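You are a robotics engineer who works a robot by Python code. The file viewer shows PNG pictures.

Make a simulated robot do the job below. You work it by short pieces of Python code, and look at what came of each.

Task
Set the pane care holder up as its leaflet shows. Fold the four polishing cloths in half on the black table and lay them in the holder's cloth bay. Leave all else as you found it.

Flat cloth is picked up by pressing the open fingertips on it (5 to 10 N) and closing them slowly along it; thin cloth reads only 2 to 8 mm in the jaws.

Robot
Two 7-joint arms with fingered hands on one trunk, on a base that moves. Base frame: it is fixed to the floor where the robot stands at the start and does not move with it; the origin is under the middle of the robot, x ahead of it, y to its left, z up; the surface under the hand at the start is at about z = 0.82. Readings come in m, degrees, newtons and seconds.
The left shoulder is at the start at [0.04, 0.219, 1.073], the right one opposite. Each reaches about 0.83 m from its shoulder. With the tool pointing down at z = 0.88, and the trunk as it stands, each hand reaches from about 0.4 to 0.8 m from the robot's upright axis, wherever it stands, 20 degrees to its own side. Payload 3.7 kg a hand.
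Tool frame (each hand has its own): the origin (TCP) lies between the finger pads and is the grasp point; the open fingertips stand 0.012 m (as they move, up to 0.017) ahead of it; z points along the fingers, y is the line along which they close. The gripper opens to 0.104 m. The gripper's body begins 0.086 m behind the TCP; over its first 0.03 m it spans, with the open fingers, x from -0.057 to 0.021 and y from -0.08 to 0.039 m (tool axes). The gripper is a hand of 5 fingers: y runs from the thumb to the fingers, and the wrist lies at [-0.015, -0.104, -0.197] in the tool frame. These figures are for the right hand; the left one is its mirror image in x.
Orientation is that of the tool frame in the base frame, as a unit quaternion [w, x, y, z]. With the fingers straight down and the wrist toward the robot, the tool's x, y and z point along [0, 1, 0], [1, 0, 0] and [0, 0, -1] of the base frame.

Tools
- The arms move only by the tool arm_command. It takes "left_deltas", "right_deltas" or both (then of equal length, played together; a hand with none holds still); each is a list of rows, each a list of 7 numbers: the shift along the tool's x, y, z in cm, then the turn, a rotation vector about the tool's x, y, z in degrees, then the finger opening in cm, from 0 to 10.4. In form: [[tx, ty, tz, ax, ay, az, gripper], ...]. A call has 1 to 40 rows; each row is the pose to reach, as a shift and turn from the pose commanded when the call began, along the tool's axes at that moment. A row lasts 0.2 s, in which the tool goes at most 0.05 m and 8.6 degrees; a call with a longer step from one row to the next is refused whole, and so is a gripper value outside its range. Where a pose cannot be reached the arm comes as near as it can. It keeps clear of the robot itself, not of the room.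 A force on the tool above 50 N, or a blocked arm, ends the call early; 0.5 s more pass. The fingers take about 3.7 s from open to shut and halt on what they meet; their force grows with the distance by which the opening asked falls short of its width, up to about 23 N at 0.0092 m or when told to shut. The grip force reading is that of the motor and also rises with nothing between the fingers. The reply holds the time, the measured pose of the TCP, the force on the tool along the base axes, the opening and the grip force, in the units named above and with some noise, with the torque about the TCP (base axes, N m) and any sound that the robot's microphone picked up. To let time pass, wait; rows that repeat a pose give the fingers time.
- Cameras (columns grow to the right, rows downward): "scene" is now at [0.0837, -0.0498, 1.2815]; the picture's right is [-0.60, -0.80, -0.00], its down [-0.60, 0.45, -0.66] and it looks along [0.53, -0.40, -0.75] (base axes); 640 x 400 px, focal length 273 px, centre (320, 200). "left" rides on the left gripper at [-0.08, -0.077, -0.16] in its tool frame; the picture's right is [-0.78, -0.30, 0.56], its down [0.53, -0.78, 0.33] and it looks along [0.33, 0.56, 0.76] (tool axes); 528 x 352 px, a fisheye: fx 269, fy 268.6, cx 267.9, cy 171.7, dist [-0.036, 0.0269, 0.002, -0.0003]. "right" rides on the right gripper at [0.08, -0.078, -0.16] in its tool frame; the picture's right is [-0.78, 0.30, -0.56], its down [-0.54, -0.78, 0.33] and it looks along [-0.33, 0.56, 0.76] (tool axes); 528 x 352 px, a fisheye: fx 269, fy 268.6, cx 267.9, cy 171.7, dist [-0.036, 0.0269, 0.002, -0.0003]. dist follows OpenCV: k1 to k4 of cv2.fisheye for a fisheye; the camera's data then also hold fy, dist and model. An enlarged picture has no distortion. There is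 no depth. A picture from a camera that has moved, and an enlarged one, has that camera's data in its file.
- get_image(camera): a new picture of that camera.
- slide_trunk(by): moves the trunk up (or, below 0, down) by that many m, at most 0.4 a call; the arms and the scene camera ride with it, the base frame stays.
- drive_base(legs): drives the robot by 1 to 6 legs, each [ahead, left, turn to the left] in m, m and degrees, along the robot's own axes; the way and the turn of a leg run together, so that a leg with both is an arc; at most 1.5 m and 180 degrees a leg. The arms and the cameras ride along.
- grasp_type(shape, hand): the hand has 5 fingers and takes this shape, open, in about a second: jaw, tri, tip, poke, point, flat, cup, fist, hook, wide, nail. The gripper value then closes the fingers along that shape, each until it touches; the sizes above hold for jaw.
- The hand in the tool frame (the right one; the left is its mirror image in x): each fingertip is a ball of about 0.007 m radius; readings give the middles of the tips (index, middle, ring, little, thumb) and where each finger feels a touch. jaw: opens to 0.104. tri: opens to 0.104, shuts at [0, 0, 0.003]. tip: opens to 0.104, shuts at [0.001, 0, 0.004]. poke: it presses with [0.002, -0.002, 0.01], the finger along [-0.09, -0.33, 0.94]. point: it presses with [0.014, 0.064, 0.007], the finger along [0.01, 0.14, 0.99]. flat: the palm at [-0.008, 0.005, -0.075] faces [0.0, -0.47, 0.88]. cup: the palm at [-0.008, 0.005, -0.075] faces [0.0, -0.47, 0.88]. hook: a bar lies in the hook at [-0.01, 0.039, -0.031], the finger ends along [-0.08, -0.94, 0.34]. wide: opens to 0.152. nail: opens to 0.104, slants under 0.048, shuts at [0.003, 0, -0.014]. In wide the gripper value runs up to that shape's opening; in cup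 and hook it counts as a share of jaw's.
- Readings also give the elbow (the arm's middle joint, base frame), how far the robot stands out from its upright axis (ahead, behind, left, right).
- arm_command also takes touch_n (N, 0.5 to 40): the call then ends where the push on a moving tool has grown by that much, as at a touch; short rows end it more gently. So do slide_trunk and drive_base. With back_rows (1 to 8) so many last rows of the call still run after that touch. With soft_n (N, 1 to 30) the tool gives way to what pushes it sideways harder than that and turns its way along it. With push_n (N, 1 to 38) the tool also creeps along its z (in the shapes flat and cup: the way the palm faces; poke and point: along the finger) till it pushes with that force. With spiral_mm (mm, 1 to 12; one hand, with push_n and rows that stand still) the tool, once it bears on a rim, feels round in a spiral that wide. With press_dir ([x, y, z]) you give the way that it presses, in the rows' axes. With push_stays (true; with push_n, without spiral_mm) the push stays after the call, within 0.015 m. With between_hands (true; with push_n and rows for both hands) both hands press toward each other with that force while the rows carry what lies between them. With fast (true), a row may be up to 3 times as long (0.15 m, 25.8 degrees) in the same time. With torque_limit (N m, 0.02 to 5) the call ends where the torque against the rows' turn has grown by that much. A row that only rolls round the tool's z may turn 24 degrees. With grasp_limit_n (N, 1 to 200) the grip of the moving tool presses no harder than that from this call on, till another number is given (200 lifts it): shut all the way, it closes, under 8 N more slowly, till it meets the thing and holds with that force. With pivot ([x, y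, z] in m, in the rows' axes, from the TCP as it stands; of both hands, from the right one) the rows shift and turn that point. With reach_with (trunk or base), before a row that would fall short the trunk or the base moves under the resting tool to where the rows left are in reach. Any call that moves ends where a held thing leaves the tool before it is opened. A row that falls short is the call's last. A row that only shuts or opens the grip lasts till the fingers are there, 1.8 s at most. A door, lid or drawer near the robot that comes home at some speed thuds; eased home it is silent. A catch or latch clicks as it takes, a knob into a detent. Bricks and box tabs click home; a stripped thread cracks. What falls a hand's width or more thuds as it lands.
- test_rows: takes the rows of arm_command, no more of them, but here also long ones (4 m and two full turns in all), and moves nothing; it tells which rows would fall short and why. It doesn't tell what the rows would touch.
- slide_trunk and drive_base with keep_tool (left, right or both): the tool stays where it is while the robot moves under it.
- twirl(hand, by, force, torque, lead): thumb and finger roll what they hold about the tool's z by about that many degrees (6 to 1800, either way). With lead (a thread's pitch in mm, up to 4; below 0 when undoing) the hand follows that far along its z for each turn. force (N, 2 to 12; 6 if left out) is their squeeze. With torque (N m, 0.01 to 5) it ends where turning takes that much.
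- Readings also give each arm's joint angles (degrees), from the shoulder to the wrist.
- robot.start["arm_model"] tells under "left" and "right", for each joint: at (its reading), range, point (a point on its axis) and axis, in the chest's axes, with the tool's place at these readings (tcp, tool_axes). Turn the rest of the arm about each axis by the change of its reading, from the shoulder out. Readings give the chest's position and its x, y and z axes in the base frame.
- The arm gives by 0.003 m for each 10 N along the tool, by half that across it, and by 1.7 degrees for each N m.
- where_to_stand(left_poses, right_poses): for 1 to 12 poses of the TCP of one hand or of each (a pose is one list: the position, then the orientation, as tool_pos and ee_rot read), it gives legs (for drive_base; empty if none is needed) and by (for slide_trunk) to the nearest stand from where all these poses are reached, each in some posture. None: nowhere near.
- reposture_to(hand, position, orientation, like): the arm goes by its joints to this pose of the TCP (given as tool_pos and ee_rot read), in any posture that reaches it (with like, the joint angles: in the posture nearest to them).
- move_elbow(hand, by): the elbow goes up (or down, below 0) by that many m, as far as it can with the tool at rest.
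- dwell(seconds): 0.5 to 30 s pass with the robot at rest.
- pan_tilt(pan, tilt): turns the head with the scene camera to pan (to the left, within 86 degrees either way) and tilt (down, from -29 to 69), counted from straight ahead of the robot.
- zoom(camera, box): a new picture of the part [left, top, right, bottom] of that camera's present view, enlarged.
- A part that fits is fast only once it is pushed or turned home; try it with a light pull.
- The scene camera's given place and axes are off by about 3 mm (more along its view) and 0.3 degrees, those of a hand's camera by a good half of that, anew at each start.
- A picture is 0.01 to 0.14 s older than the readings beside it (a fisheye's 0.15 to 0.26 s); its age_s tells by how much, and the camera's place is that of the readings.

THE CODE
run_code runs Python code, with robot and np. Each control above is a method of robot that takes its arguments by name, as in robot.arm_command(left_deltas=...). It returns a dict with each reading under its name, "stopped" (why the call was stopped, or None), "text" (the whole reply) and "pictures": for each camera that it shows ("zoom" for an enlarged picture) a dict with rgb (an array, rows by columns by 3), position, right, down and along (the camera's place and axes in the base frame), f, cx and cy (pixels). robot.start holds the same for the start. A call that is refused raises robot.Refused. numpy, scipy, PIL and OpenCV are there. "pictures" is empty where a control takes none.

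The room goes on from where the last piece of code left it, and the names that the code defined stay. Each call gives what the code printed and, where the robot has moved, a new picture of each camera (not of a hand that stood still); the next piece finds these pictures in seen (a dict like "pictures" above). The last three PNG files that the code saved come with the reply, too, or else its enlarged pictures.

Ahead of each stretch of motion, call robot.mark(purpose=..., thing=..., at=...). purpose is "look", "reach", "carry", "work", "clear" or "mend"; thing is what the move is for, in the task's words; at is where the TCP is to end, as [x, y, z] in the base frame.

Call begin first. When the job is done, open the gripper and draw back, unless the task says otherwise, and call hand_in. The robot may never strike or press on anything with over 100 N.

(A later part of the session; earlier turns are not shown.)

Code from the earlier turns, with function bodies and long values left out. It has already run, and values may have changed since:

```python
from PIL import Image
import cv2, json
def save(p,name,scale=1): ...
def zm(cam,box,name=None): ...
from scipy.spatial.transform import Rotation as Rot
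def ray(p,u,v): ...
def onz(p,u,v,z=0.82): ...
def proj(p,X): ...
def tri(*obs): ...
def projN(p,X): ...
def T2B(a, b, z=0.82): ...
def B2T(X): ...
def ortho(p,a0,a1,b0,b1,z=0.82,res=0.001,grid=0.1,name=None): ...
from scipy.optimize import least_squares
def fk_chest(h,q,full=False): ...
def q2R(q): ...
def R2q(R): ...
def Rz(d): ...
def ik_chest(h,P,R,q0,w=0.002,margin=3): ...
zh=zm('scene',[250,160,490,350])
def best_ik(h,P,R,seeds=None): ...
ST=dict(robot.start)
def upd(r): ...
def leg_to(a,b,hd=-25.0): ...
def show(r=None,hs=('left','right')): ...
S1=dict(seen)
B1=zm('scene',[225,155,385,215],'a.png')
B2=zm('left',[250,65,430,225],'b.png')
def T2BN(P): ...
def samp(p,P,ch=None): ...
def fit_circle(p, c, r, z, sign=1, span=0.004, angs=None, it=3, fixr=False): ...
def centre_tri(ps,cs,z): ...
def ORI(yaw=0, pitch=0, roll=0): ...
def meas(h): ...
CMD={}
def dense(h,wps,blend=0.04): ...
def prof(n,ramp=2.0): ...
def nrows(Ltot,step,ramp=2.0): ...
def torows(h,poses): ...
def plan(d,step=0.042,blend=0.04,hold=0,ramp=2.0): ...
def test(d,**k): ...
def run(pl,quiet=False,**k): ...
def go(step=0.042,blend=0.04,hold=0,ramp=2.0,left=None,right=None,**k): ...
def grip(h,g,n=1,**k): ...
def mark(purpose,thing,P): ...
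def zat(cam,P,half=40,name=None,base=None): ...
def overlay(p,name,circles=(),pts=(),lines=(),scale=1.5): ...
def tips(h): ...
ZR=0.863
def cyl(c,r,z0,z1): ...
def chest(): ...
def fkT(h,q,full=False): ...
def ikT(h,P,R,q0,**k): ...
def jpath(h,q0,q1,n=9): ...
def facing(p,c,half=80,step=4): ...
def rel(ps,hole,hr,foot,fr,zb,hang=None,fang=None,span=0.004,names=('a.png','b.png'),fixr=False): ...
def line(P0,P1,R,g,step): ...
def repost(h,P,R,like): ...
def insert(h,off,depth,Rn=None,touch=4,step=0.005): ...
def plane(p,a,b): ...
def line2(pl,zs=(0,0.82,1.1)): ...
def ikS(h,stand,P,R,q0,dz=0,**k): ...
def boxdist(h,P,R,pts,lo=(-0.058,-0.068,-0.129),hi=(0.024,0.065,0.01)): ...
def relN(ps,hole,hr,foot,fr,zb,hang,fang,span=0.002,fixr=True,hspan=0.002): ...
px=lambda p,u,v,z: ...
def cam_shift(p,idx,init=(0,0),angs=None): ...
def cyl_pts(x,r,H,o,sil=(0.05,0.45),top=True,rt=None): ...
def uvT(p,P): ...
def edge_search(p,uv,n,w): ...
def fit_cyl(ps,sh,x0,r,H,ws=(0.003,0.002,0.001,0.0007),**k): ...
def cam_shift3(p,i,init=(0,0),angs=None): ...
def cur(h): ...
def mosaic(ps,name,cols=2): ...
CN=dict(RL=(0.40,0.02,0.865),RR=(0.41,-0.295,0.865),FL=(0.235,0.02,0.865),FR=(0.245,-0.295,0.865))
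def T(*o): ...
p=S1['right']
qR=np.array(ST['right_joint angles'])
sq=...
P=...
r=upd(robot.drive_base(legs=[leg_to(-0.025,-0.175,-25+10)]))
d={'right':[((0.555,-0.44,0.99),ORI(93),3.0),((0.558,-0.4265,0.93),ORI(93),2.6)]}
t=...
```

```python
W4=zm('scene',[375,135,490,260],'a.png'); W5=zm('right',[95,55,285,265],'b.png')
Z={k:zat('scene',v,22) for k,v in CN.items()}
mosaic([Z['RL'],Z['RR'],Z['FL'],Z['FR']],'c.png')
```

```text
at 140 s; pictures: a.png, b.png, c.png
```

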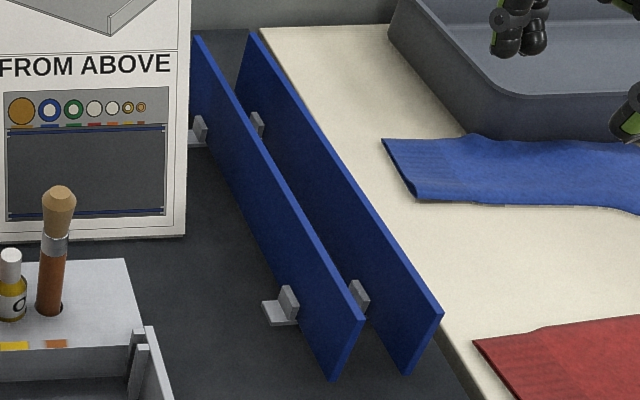

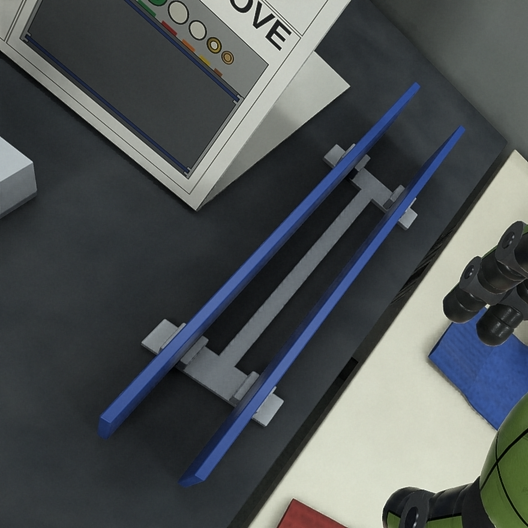

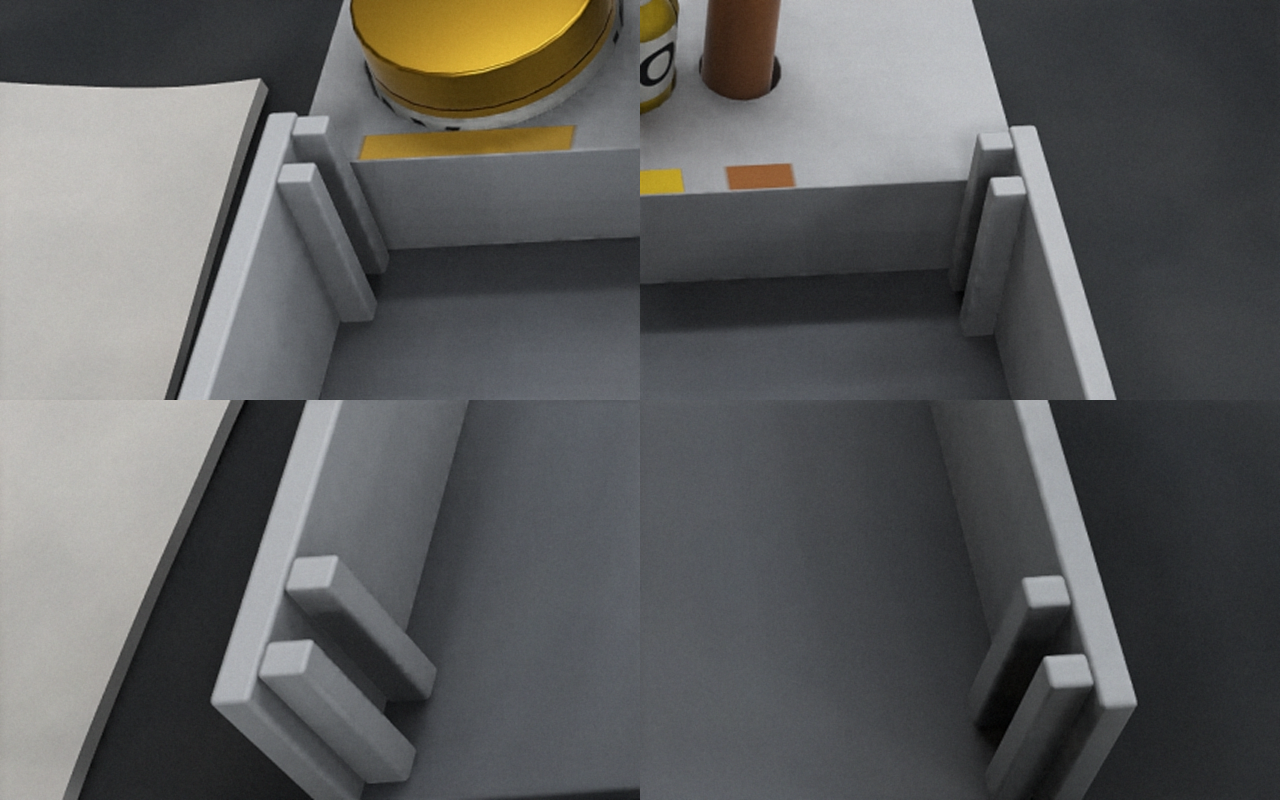

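```python
zt=0.8885
for n,o in dict(w1n=((W4,361,319),(W5,105,420)),w1f=((W4,198,36),(W5,417,85)),w2n=((W4,441,313),(W5,200,476)),w2f=((W4,253,32),(W5,462,128))).items():
    print(n,T(*o),[B2T(onz(*x,zt)).round(4) for x in o])
def orth_tile(p,c,z,half=0.016,res=0.0001):
    im=ortho(p,c[0]-half,c[0]+half,c[1]-half,c[1]+half,z=z,res=res,grid=None)
    im=np.clip(255*(im/255.)**0.8,0,255).astype('uint8'); im=np.ascontiguousarray(im)
    n=im.shape[0]
    for k in range(0,n,20):
        cv2.line(im,(k,0),(k,4 if k%100 else 10),(255,255,0),1); cv2.line(im,(0,k),(4 if k%100 else 10,k),(255,255,0),1)
    cv2.drawMarker(im,(n//2,n//2),(255,0,0),cv2.MARKER_CROSS,10,1)
    return {'rgb':im[:int(2*half/res),:int(2*half/res)]}
GR=dict(RL=(0.403,0.021),RR=(0.410,-0.3015),FL=(0.229,0.017),FR=(0.2358,-0.3043))
mosaic([orth_tile(Z[k],GR[k],0.879) for k in GR],'a.png')
W6=zat('right',(0.411,-0.4335,0.8885),22)
mosaic([orth_tile(W6,(0.411,-0.4335),0.8885),orth_tile(zat('scene',(0.411,-0.4335,0.8885),22),(0.411,-0.4335),0.8885)],'b.png')
```

```text
w1n (array([ 0.4077, -0.4319,  0.8909]), [0.0007, 0.0007]) [array([ 0.4102, -0.433 ,  0.8885]), array([ 0.4076, -0.4322,  0.8885])]
w1f (array([ 0.7371, -0.4153,  0.889 ]), [0.0014, 0.0015]) [array([ 0.7352, -0.4153,  0.8885]), array([ 0.74  , -0.4148,  0.8885])]
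w2n (array([ 0.4111, -0.4821,  0.8902]), [0.0005, 0.0005]) [array([ 0.4128, -0.483 ,  0.8885]), array([ 0.4111, -0.4827,  0.8885])]
w2f (array([ 0.7417, -0.4658,  0.8883]), [0.0008, 0.0008]) [array([ 0.7398, -0.4653,  0.8885]), array([ 0.7427, -0.4658,  0.8885])]
at 140 s; pictures: a.png, b.png
```

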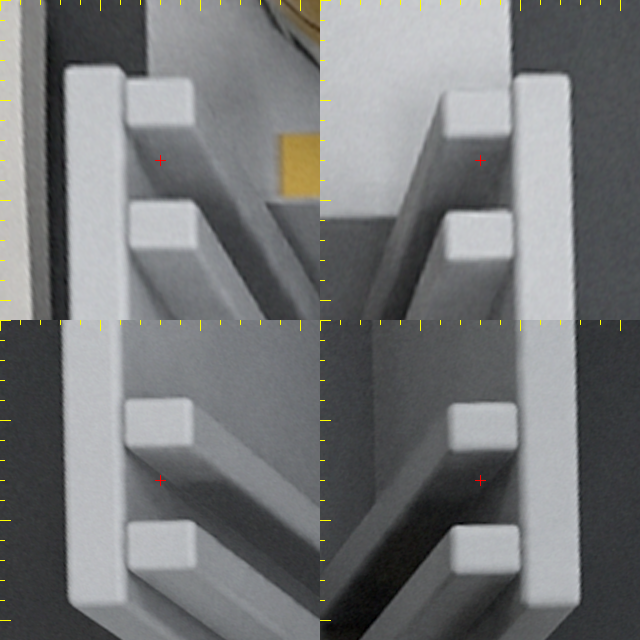

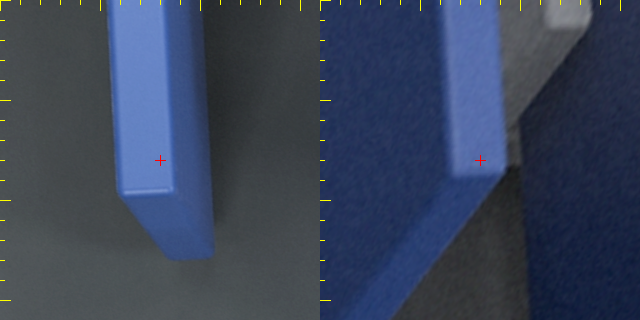

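```python
r=go(right=[((0.575,-0.44,0.99),ORI(93),3.0),((0.585,-0.4235,0.925),ORI(93.1),2.6)])
G1=zat('right',(0.57,-0.424,0.8885),90); G2=zat('scene',(0.585,-0.424,0.90),35)
wl=[[(0.4095,-0.4331,0.8885),(0.736,-0.4152,0.8885)]]
overlay(G1,'a.png',lines=wl,pts=tips('right')); overlay(G2,'b.png',lines=wl,pts=tips('right'))
Image.fromarray(orth_tile(G1,(0.585,-0.4235),0.890,half=0.06,res=0.0002)['rgb']).save('c.png')
```

```text
t 144.7 stopped None base [-0.0232 -0.1746] -15.4 chest z 1.0697
right T [ 0.587  -0.4228  0.9238] rv [ 0.2  0.  93.2] F [ 0.2  0.3 -0.1] w 0.0278 g 0.1 q [77.0, 39.4, -39.8, 46.8, 90.6, -105.7, -75.5] elb [ 0.33 -0.54  1.03]
  >> ["right joints allow a turn about the tool's z of: [230.0, -20.0]"]
at 145 s; pictures: scene, right, a.png, b.png, c.png
```

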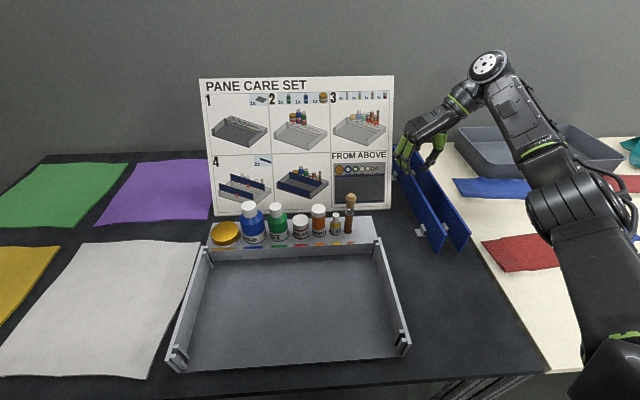

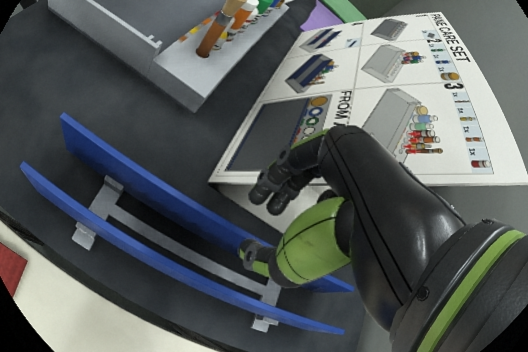

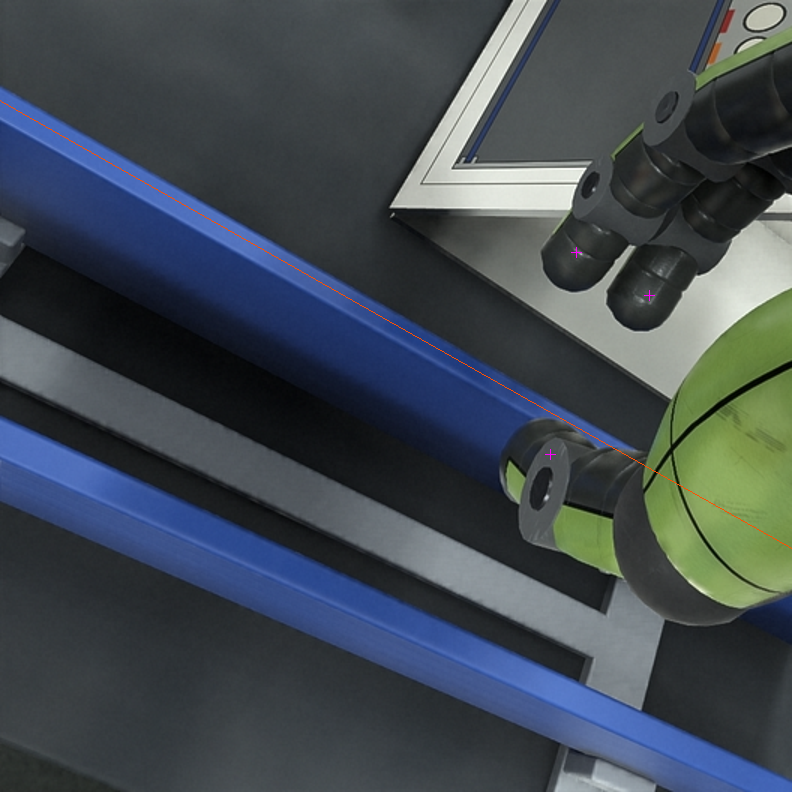

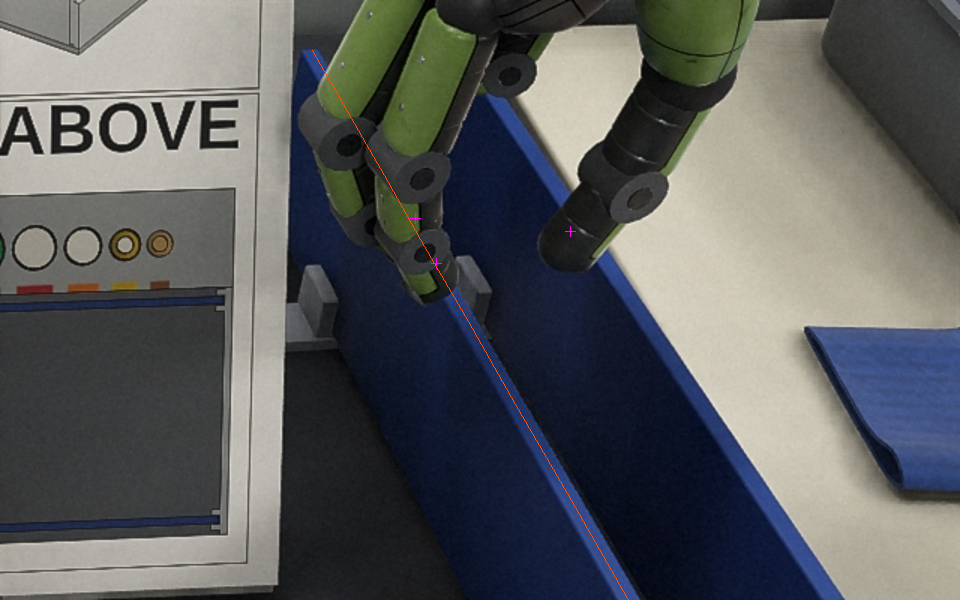

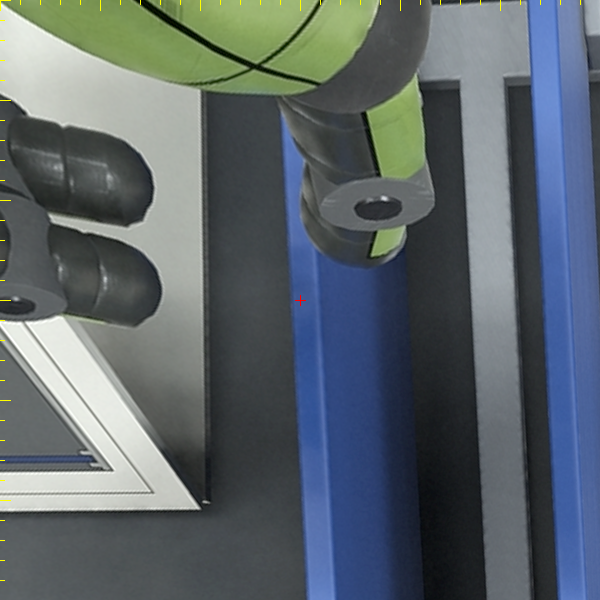

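```python
r=go(right=[((0.586,-0.4235,0.885),ORI(93.3),2.4)],step=0.02,quiet=True)
r=grip('right',0.0,grasp_limit_n=16); print(r['right_touch'],r['right_fingertips'])
if sum(x is not None for x in r['right_touch'])==3:
    mark('carry','blue wall (rear)',(0.4065,-0.153,0.89))
    P,R=cur('right')
    r=go(right=[(P+[0,0,0.075],)],step=0.018,ramp=3); print(r['right_touch'],r['right_torque'])
    zm('scene',[370,110,500,260],'a.png')
```

```text
>> ["right joints allow a turn about the tool's z of: [230.0, -20.0]"]
t 147.4 stopped None base [-0.0232 -0.1746] -15.4 chest z 1.0697
right T [ 0.5862 -0.4234  0.8853] rv [-0.1 -0.2 93.2] F [0.7 0.7 0. ] w 0.0 g 15.9 q [71.8, 40.2, -39.1, 48.9, 90.4, -102.3, -77.3] elb [ 0.32 -0.54  1.01]
  >> ["right joints allow a turn about the tool's z of: [230.0, -20.0]"]
[[0.0095, 0.0024, 0.0053], [-0.0083, 0.0025, 0.0032], None, None, [0.0011, -0.0041, 0.0034]] [[0.0098, 0.0064, 0.0045], [-0.0085, 0.0068, 0.003], [-0.0247, -0.0073, -0.0597], [-0.0356, -0.0069, -0.0656], [0.001, -0.0093, 0.003]]
t 149.3 stopped None base [-0.0232 -0.1746] -15.4 chest z 1.0697
right T [ 0.5856 -0.4233  0.9599] rv [-0.1 -0.2 93.2] F [ 0.1  0.4 -1.4] w 0.0 g 16.2 q [81.1, 38.6, -38.6, 45.6, 89.4, -109.1, -73.9] elb [ 0.33 -0.53  1.05]
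  >> ["right joints allow a turn about the tool's z of: [220.0, -10.0]"]
[[0.0103, 0.0005, 0.0037], [-0.0078, 0.0015, 0.0037], None, None, [0.001, -0.0041, 0.0028]] [-0.04, 0.03, 0.01]
at 149 s; pictures: scene, right, a.png
```

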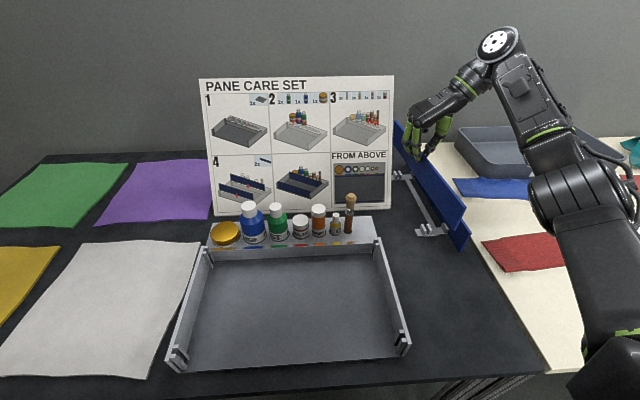

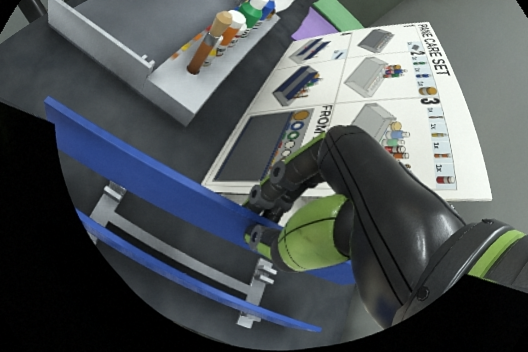

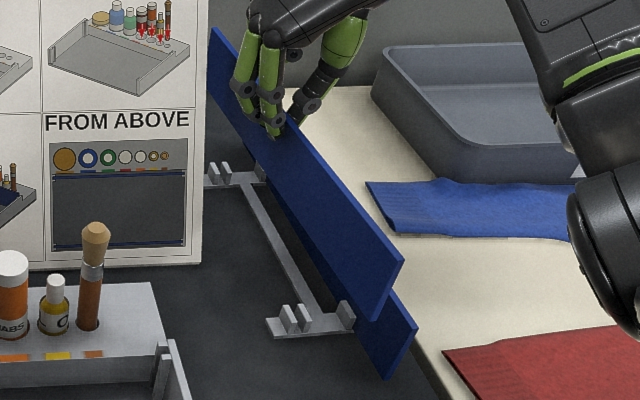

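```python
def sweep(pl,h='right',xl=0.177,xr=-0.151):
    obs=dict(brush=(0.452,-0.252,0.01),swab=(0.451,-0.1926,0.0135),green=(0.4496,-0.1124,0.019),blue=(0.4487,-0.063,0.023),leaf=(0.60,-0.345,0.0),leaf2=(0.68,-0.345,0.0))
    m={k:9 for k in obs}; amin=9
    for P,R,g in pl[h]:
        W=P+np.linspace(xr,xl,60)[:,None]*R[:,0]; amin=min(amin,W[:,0].min())
        for k,o in obs.items(): m[k]=min(m[k],np.linalg.norm(W[:,:2]-o[:2],axis=1).min()-o[2]-0.003)
    print({k:round(v,3) for k,v in m.items()},'nearest a',round(amin,3))
d={'right':[((0.44,-0.415,0.965),ORI(85)),((0.355,-0.30,0.965),ORI(38)),((0.35,-0.165,0.965),ORI(1.2)),((0.404,-0.154,0.96),ORI(1.2)),((0.404,-0.154,0.947),)]}
sweep(plan(d,step=0.01,blend=0.03)); t=test(d,blend=0.03)
```

```text
{'brush': np.float64(0.033), 'swab': np.float64(0.03), 'green': np.float64(0.025), 'blue': np.float64(0.021), 'leaf': np.float64(0.072), 'leaf2': np.float64(0.07)} nearest a 0.241
19 every row is in reach
right fingertips at the last pose, as now bent (base frame): [[0.311, -0.303, 0.943], [0.305, -0.319, 0.943], [0.288, -0.331, 1.012], [0.282, -0.342, 1.017], [0.293, -0.306, 0.943]]
at 149 s; pictures: scene
```

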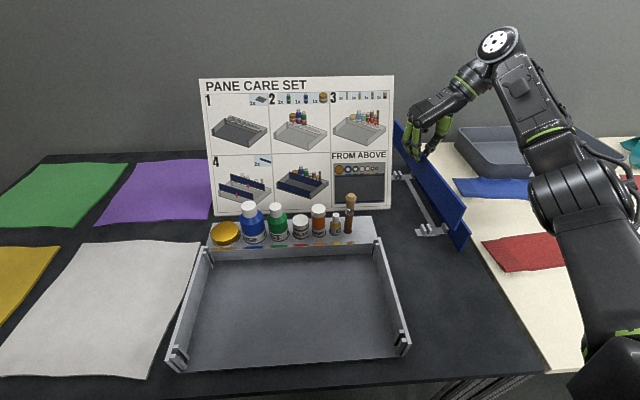

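```python
d['right'][-1]=((0.404,-0.154,0.95),)
r=go(blend=0.03,step=0.036,**d); print(r['right_touch'])
def ends(keys,z=0.895):
    E={}
    for k in keys:
        E['s'+k]=zat('scene',(*GR[k],z),22)
        E['r'+k]=zat('right',(*GR[k],z),40)
    E['l']=zat('left',(*GR[keys[0]],z),30)
    return E
E=ends(['RL','RR'])
mosaic([E['sRL'],E['sRR']],'a.png'); mosaic([E['rRL'],E['rRR'],E['l']],'b.png',3)
```

```text
t 154.5 stopped None base [-0.0232 -0.1746] -15.4 chest z 1.0693
right T [ 0.4045 -0.153   0.9494] rv [-0.  -0.3  1.1] F [ 0.1  0.4 -1.2] w 0.0 g 16.2 q [101.8, 26.0, -86.3, 120.6, 66.9, -99.9, 99.6] elb [ 0.35 -0.46  1.13]
  >> ["right joints allow a turn about the tool's z of: [120.0, -240.0]"]
[[0.0105, 0.001, 0.0039], [-0.008, 0.0023, 0.0034], None, None, [0.0025, -0.0038, 0.0031]]
at 155 s; pictures: scene, right, a.png, b.png
```

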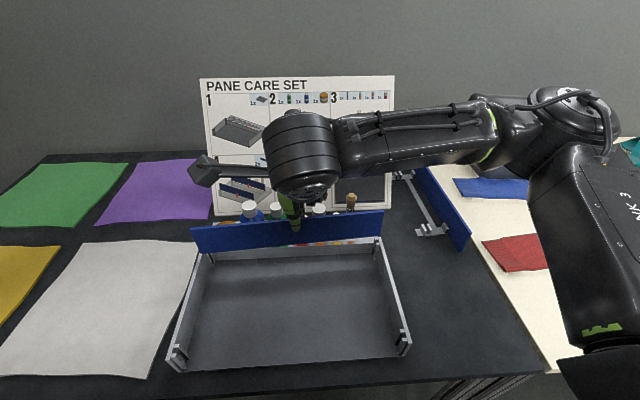

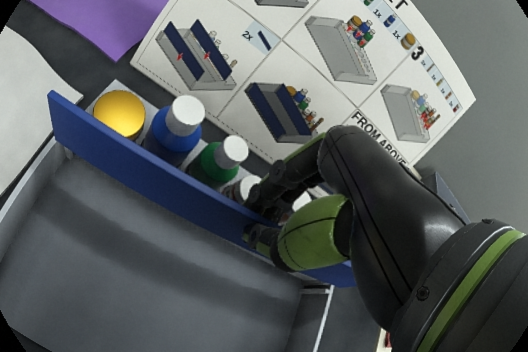

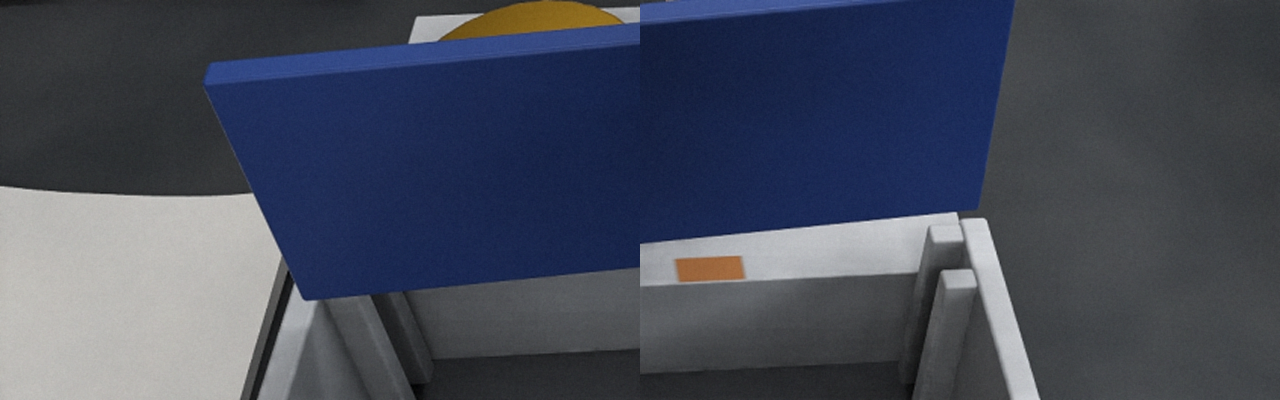

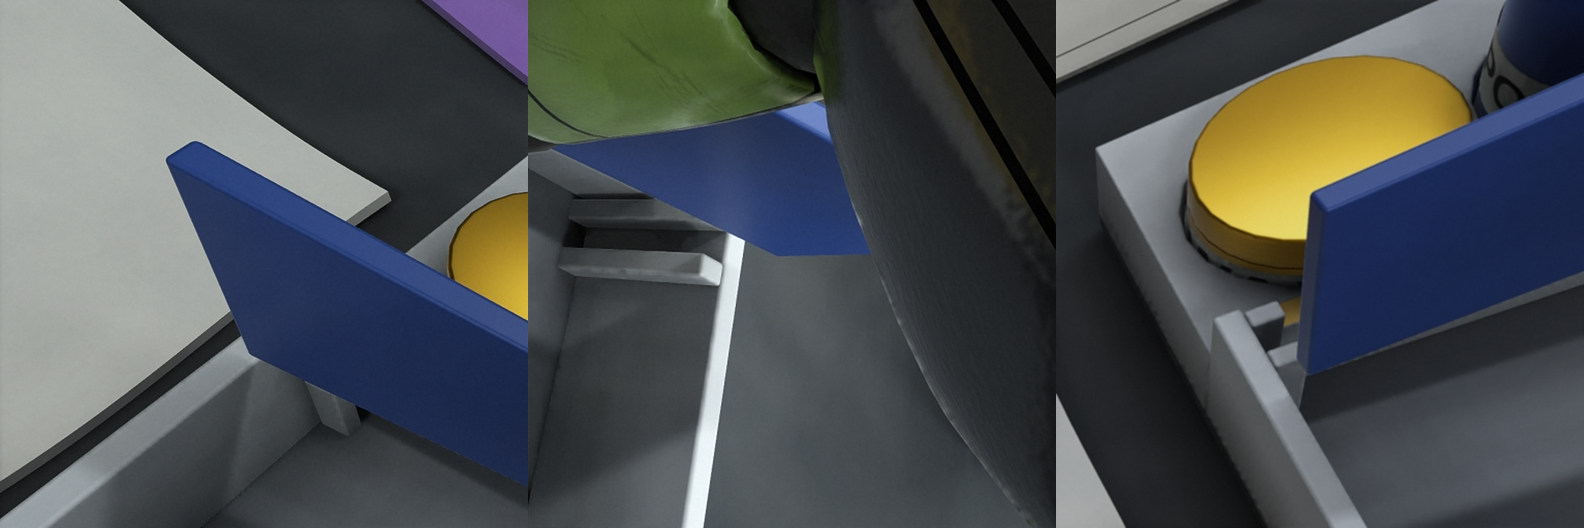

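```python
def shift_from(p,refs):
    A=np.eye(3)*1e-3; b=np.zeros(3)
    for X,(u,v) in refs:
        o,d=ray(p,u,v); o=B2T(o); d=B2T(d); M=np.eye(3)-np.outer(d,d); A+=M; b+=M@(o-np.array(X))
    A+=np.eye(3)*0.05
    return np.linalg.solve(A,b)
WL,WH,WT=0.3265,0.061,0.0055
def wall_pt(x,s):
    # s=(+1 left/-1 right, +1 top/-1 bottom, +1 far/-1 near); x=centre of bottom edge, yaw,pitch,roll (deg)
    R=Rot.from_euler('zyx',x[3:6],degrees=True).as_matrix()
    return x[:3]+R@np.array([s[2]*WT/2,s[0]*WL/2,WH*(s[1]+1)/2])
def fit_wall(obs,x0):
    def res(x):
        out=[]
        for p,sh_,s,(u,v) in obs:
            o,d=ray(p,u,v); o=B2T(o); d=B2T(d); X=wall_pt(x,s)+sh_; out+=list(np.cross(X-o,d))
        return np.array(out)
    s_=least_squares(res,x0,x_scale=[1,1,1,300,300,300]); x=s_.x
    print('wall',x.round(4),'res mm',(np.linalg.norm(s_.fun.reshape(-1,3),axis=1)*1000).round(1))
    print(' left foot',wall_pt(x,(1,-1,0)),'right foot',wall_pt(x,(-1,-1,0))); return x
rackFL=T((B1,37,176),(zh,93,83),(B2,20,355)); print(rackFL, B2T(onz(B1,37,176,ZR)),B2T(onz(zh,93,83,ZR)),B2T(onz(E['sRL'],415,16,ZR)))
print('floor pts',B2T(onz(Z['RL'],372,320,0.8285)),B2T(onz(Z['RR'],328,336,0.8285)))
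mosaic([zat('right',(*GR['RL'],0.87),24),zat('right',(*GR['RR'],0.865),24),zat('left',(*GR['RL'],0.885),22)],'b.png',3)
E2=dict(rRL=zat('right',(*GR['RL'],0.87),24),rRR=zat('right',(*GR['RR'],0.865),24),l=zat('left',(*GR['RL'],0.885),22))
```

```text
(array([0.4876, 0.0303, 0.8611]), [0.0015, 0.0006, 0.0021]) [0.4871 0.0309 0.863 ] [0.4864 0.0306 0.863 ] [0.4865 0.0315 0.863 ]
floor pts [0.3951 0.0181 0.8285] [ 0.4009 -0.2993  0.8285]
at 155 s; pictures: b.png
```

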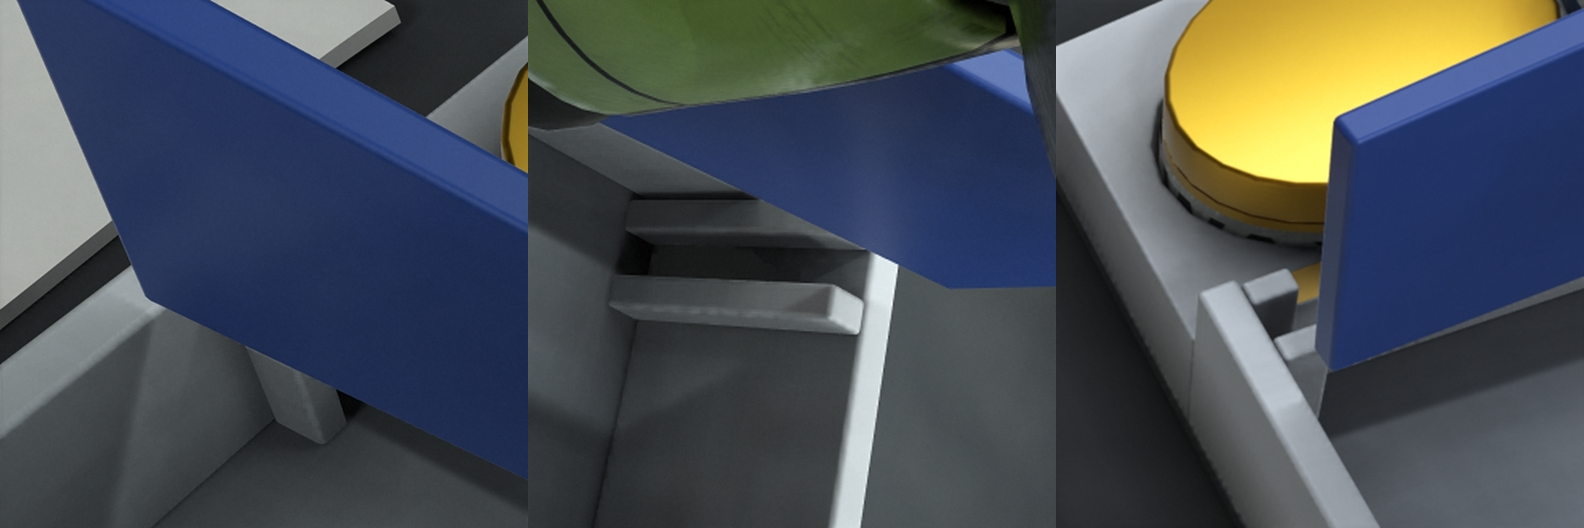

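```python
s_rRL=shift_from(E2['rRL'],[((0.3945,0.0176,0.829),(325,443))])
s_rRR=shift_from(E2['rRR'],[((0.400,-0.2982,0.879),(300,321)),((0.4003,-0.2988,0.829),(82,305))])
s_l=shift_from(E2['l'],[((0.4112,0.0178,0.879),(231,269)),((0.4124,0.0306,0.880),(142,294))])
print(s_rRL,s_rRR,s_l); z0=np.zeros(3)
obs=[(E['sRL'],z0,(1,1,-1),(205,85)),(E['sRL'],z0,(1,1,1),(210,64)),(E['sRL'],z0,(1,-1,-1),(303,300)),(E['sRR'],z0,(-1,-1,-1),(337,209)),
 (E['rRL'],s_rRL,(1,1,-1),(167,160)),(E['rRL'],s_rRL,(1,1,1),(197,142)),(E2['rRL'],s_rRL,(1,-1,-1),(146,297)),(E2['rRR'],s_rRR,(-1,-1,-1),(421,288)),
 (E2['l'],s_l,(1,1,-1),(297,143)),(E2['l'],s_l,(1,1,1),(278,119)),(E2['l'],s_l,(1,-1,-1),(277,371))]
xw=fit_wall(obs,[0.404,-0.14,0.892,3,0,0])
```

```text
[0.0019 0.0001 0.0006] [-0.0008 -0.001  -0.0001] [-0.0012  0.0015 -0.0022]
wall [ 0.3986 -0.1409  0.8923  3.94    2.424  -1.2829] res mm [0.5 0.2 0.1 0.1 0.4 0.5 0.6 0.1 0.8 0.2 0.7]
 left foot [0.3874 0.022  0.8892] right foot [ 0.4098 -0.3037  0.8955]
at 155 s; pictures: none, as the robot has not moved
```

```python
def wall_target(xw,c,yaw,h='right',pitch=0,roll=0):
    P,R=cur(h); Rw=Rot.from_euler('zyx',xw[3:6],degrees=True).as_matrix(); dR=Rot.from_euler('zyx',[yaw,pitch,roll],degrees=True).as_matrix()@Rw.T
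    return np.array(c)+dR@(P-xw[:3]),dR@R
Pn,Rn=wall_target(xw,(0.4056,-0.1402,0.8835),1.05); print(Pn)
r=go(right=[(Pn,Rn)],step=0.006,touch_n=3)
def ends2(kl,kr):
    return dict(sL=zat('scene',(*GR[kl],0.90),22),sR=zat('scene',(*GR[kr],0.90),22),rL=zat('right',(*GR[kl],0.885),40),rR=zat('right',(*GR[kr],0.868),24),l=zat('left',(*GR[kl],0.89),22))
E=ends2('RL','RR')
mosaic([E['sL'],E['sR']],'a.png'); mosaic([E['rL'],E['rR'],E['l']],'b.png',3)
```

```text
[ 0.4078 -0.1548  0.941 ]
t 156.0 stopped None base [-0.0232 -0.1746] -15.4 chest z 1.0693
right T [ 0.4079 -0.1539  0.9409] rv [ 1.1 -2.3 -1.7] F [-0.2  0.4 -1.4] w 0.0 g 15.9 q [100.8, 25.7, -87.6, 121.8, 63.7, -100.8, 103.8] elb [ 0.36 -0.46  1.13]
  >> ["right joints allow a turn about the tool's z of: [110.0, -250.0]"]
at 156 s; pictures: scene, right, a.png, b.png
```

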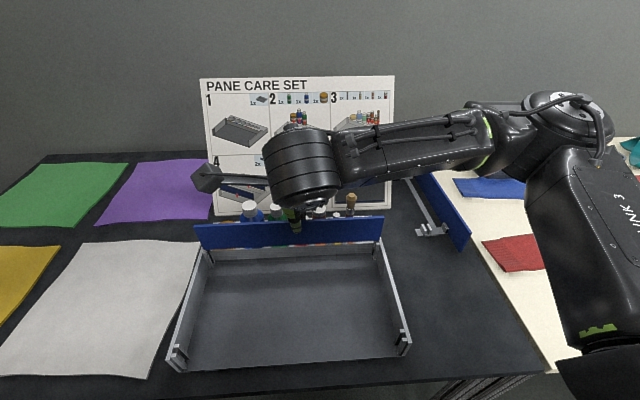

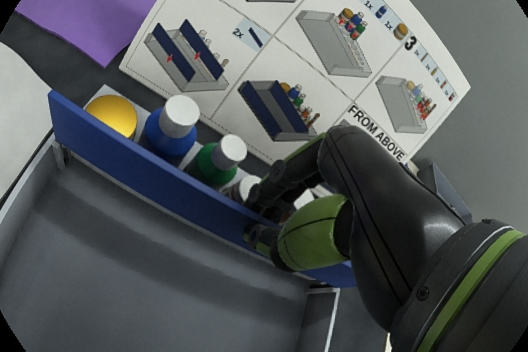

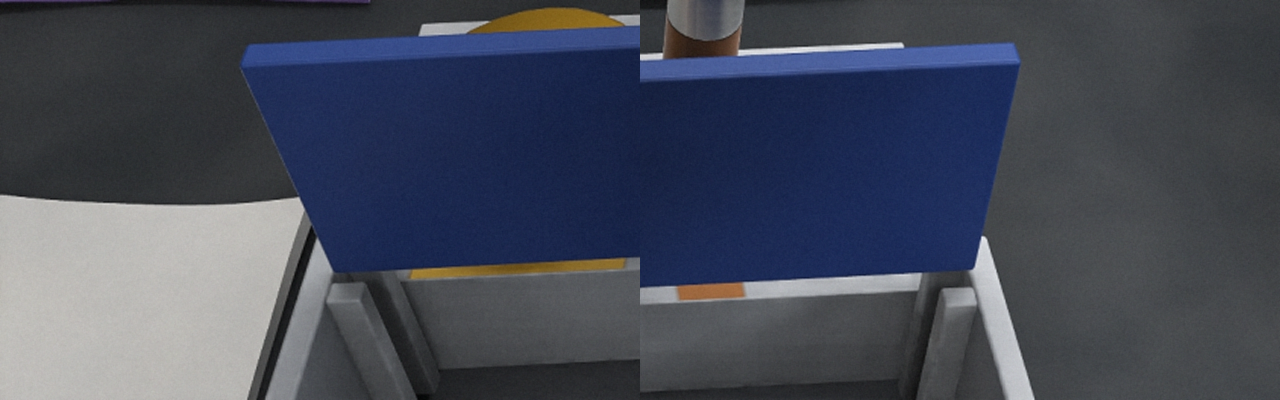

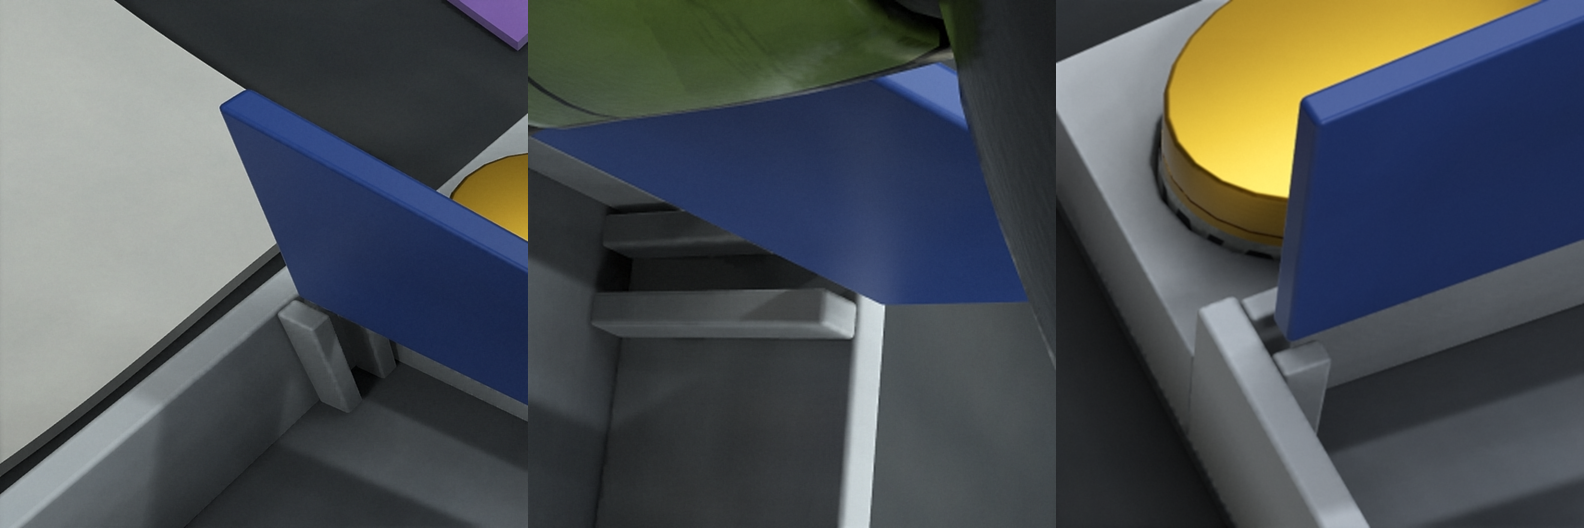

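```python
s_sL=shift_from(E['sL'],[((0.3942,0.0174,0.879),(362,302))]); s_sR=shift_from(E['sR'],[((0.4002,-0.2982,0.879),(303,308))])
s_rL=shift_from(E['rL'],[((0.3945,0.0176,0.829),(349,413)),((0.3942,0.0174,0.879),(307,333))])
s_rR=shift_from(E['rR'],[((0.400,-0.2982,0.879),(295,324)),((0.4003,-0.2988,0.829),(64,323))])
s_l=shift_from(E['l'],[((0.3942,0.0174,0.879),(275,358)),((0.4124,0.0306,0.880),(142,309))])
print(s_sL,s_sR,s_rL,s_rR,s_l)
obs=[(E['sL'],s_sL,(1,1,-1),(241,68)),(E['sL'],s_sL,(1,1,1),(248,45)),(E['sL'],s_sL,(1,-1,-1),(333,273)),(E['sR'],s_sR,(-1,-1,-1),(335,269)),(E['sR'],s_sR,(-1,1,-1),(380,64)),(E['sR'],s_sR,(-1,1,1),(375,43)),
 (E['rL'],s_rL,(1,1,-1),(220,107)),(E['rL'],s_rL,(1,1,1),(248,88)),(E['rL'],s_rL,(1,-1,-1),(300,298)),(E['rR'],s_rR,(-1,-1,-1),(356,304)),
 (E['l'],s_l,(1,1,-1),(261,124)),(E['l'],s_l,(1,1,1),(244,98)),(E['l'],s_l,(1,-1,-1),(236,342))]
xw=fit_wall(obs,[0.4056,-0.14,0.884,1,0,0])
```

```text
[ 0.0002 -0.0005 -0.0005] [-0.0002  0.0005 -0.0003] [ 0.0018  0.0012 -0.0015] [-0.0009  0.0002  0.0007] [-0.0011  0.0013 -0.0016]
wall [ 0.404  -0.141   0.8845  1.0437  0.6386 -0.3672] res mm [0.5 0.5 0.8 0.7 0.5 0.9 1.  1.  0.6 0.8 0.5 0.8 0.5]
 left foot [0.4011 0.0222 0.8835] right foot [ 0.407  -0.3043  0.8855]
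at 156 s; pictures: none, as the robot has not moved
```

```python
Pn,Rn=wall_target(xw,(0.4055,-0.1403,0.8835),1.05,pitch=0.2,roll=-0.2); print(Pn)
r=run({'right':[(Pn,Rn,0.0)]*2+line(Pn,Pn+[0,0,-0.012],Rn,0.0,0.003)+line(Pn+[0,0,-0.012],Pn+[0,0,-0.044],Rn,0.0,0.005)},touch_n=3)
print(r['right_touch'],r['right_torque'])
E=ends2('RL','RR')
mosaic([E['sL'],E['sR']],'a.png'); mosaic([E['rL'],E['rR'],E['l']],'b.png',3)
```

```text
[ 0.4089 -0.1542  0.94  ]
t 159.2 stopped None base [-0.0232 -0.1746] -15.4 chest z 1.0693
right T [ 0.4089 -0.1536  0.8954] rv [ 1.5 -2.8 -1.7] F [-0.1  0.4 -0.8] w 0.0 g 16.0 q [95.6, 25.8, -91.9, 123.3, 56.1, -98.7, 106.7] elb [ 0.36 -0.46  1.1 ]
  >> ["right joints allow a turn about the tool's z of: [80.0, -260.0]"]
[[0.0102, 0.0013, 0.004], [-0.0078, 0.0023, 0.0025], None, None, [0.0019, -0.004, 0.0032]] [-0.06, 0.06, -0.03]
at 159 s; pictures: scene, right, a.png, b.png
```

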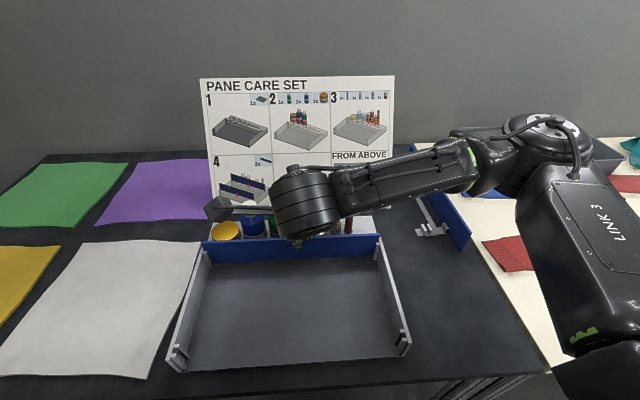

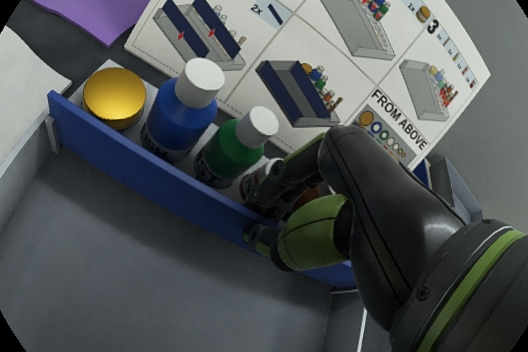

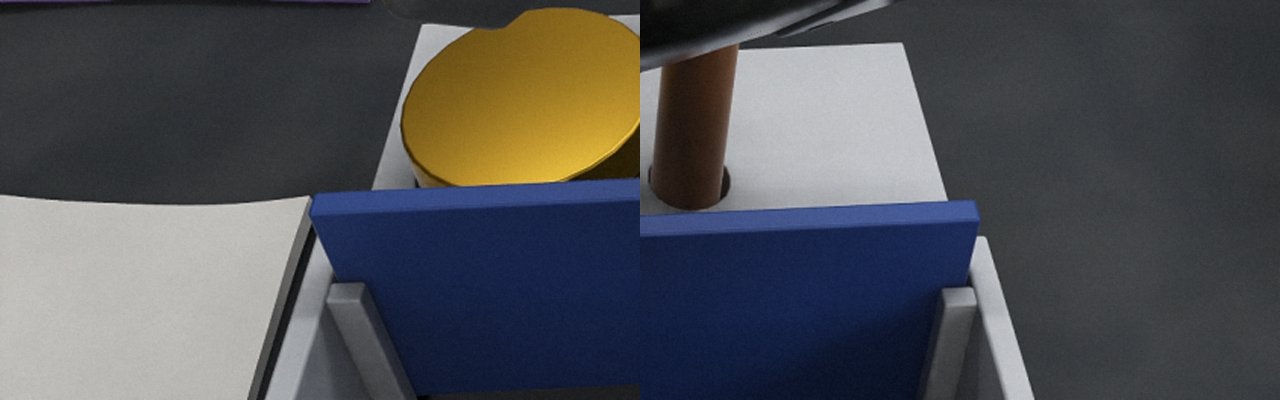

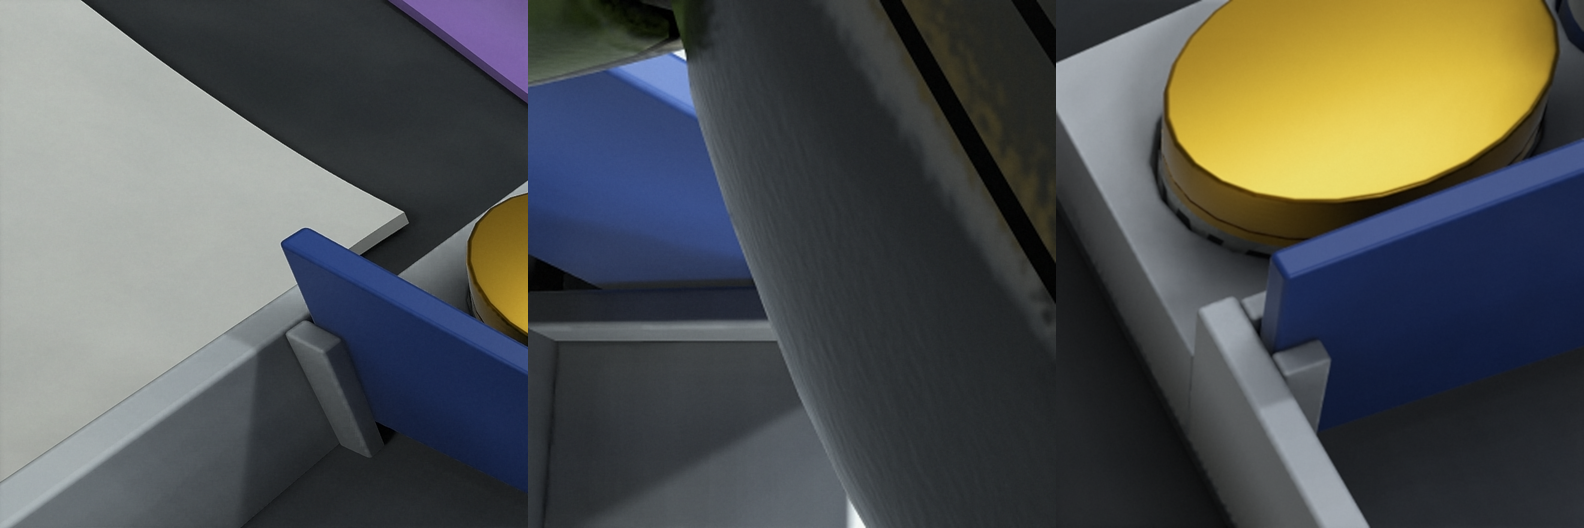

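```python
P,R=cur('right')
r=run({'right':line(P,P+[0,0,-0.014],R,0.0,0.003)},touch_n=3)
print(r['right_touch'],r['right_torque'])
E=ends2('RL','RR'); Lz=zat('left',(0.42,-0.15,0.91),35)
mosaic([E['sL'],E['sR']],'a.png'); mosaic([E['rL'],Lz],'b.png',2)
```

```text
t 160.2 stopped stopped in row 3 (right hand): the force on the tool changed by as much as was asked; the commanded pose now lies on the row's line, as far along as the tool got base [-0.0232 -0.1746] -15.4 chest z 1.0693
right T [ 0.4088 -0.1534  0.8937] rv [ 1.4 -2.8 -1.7] F [ 0.1  0.3 -1.1] w 0.0 g 16.2 q [95.4, 25.7, -92.0, 123.3, 55.9, -98.7, 106.8] elb [ 0.36 -0.46  1.1 ]
  >> ["right joints allow a turn about the tool's z of: [110.0, -260.0]", "stopped in row 3 (right hand): the force on the tool changed by as much as was asked; the commanded pose now lies on the row's line, as far along as the tool got"]
[[0.0097, 0.001, 0.0042], [-0.0079, 0.0017, 0.0032], None, None, [0.0013, -0.0043, 0.0033]] [-0.04, 0.05, -0.02]
at 160 s; pictures: scene, a.png, b.png
```

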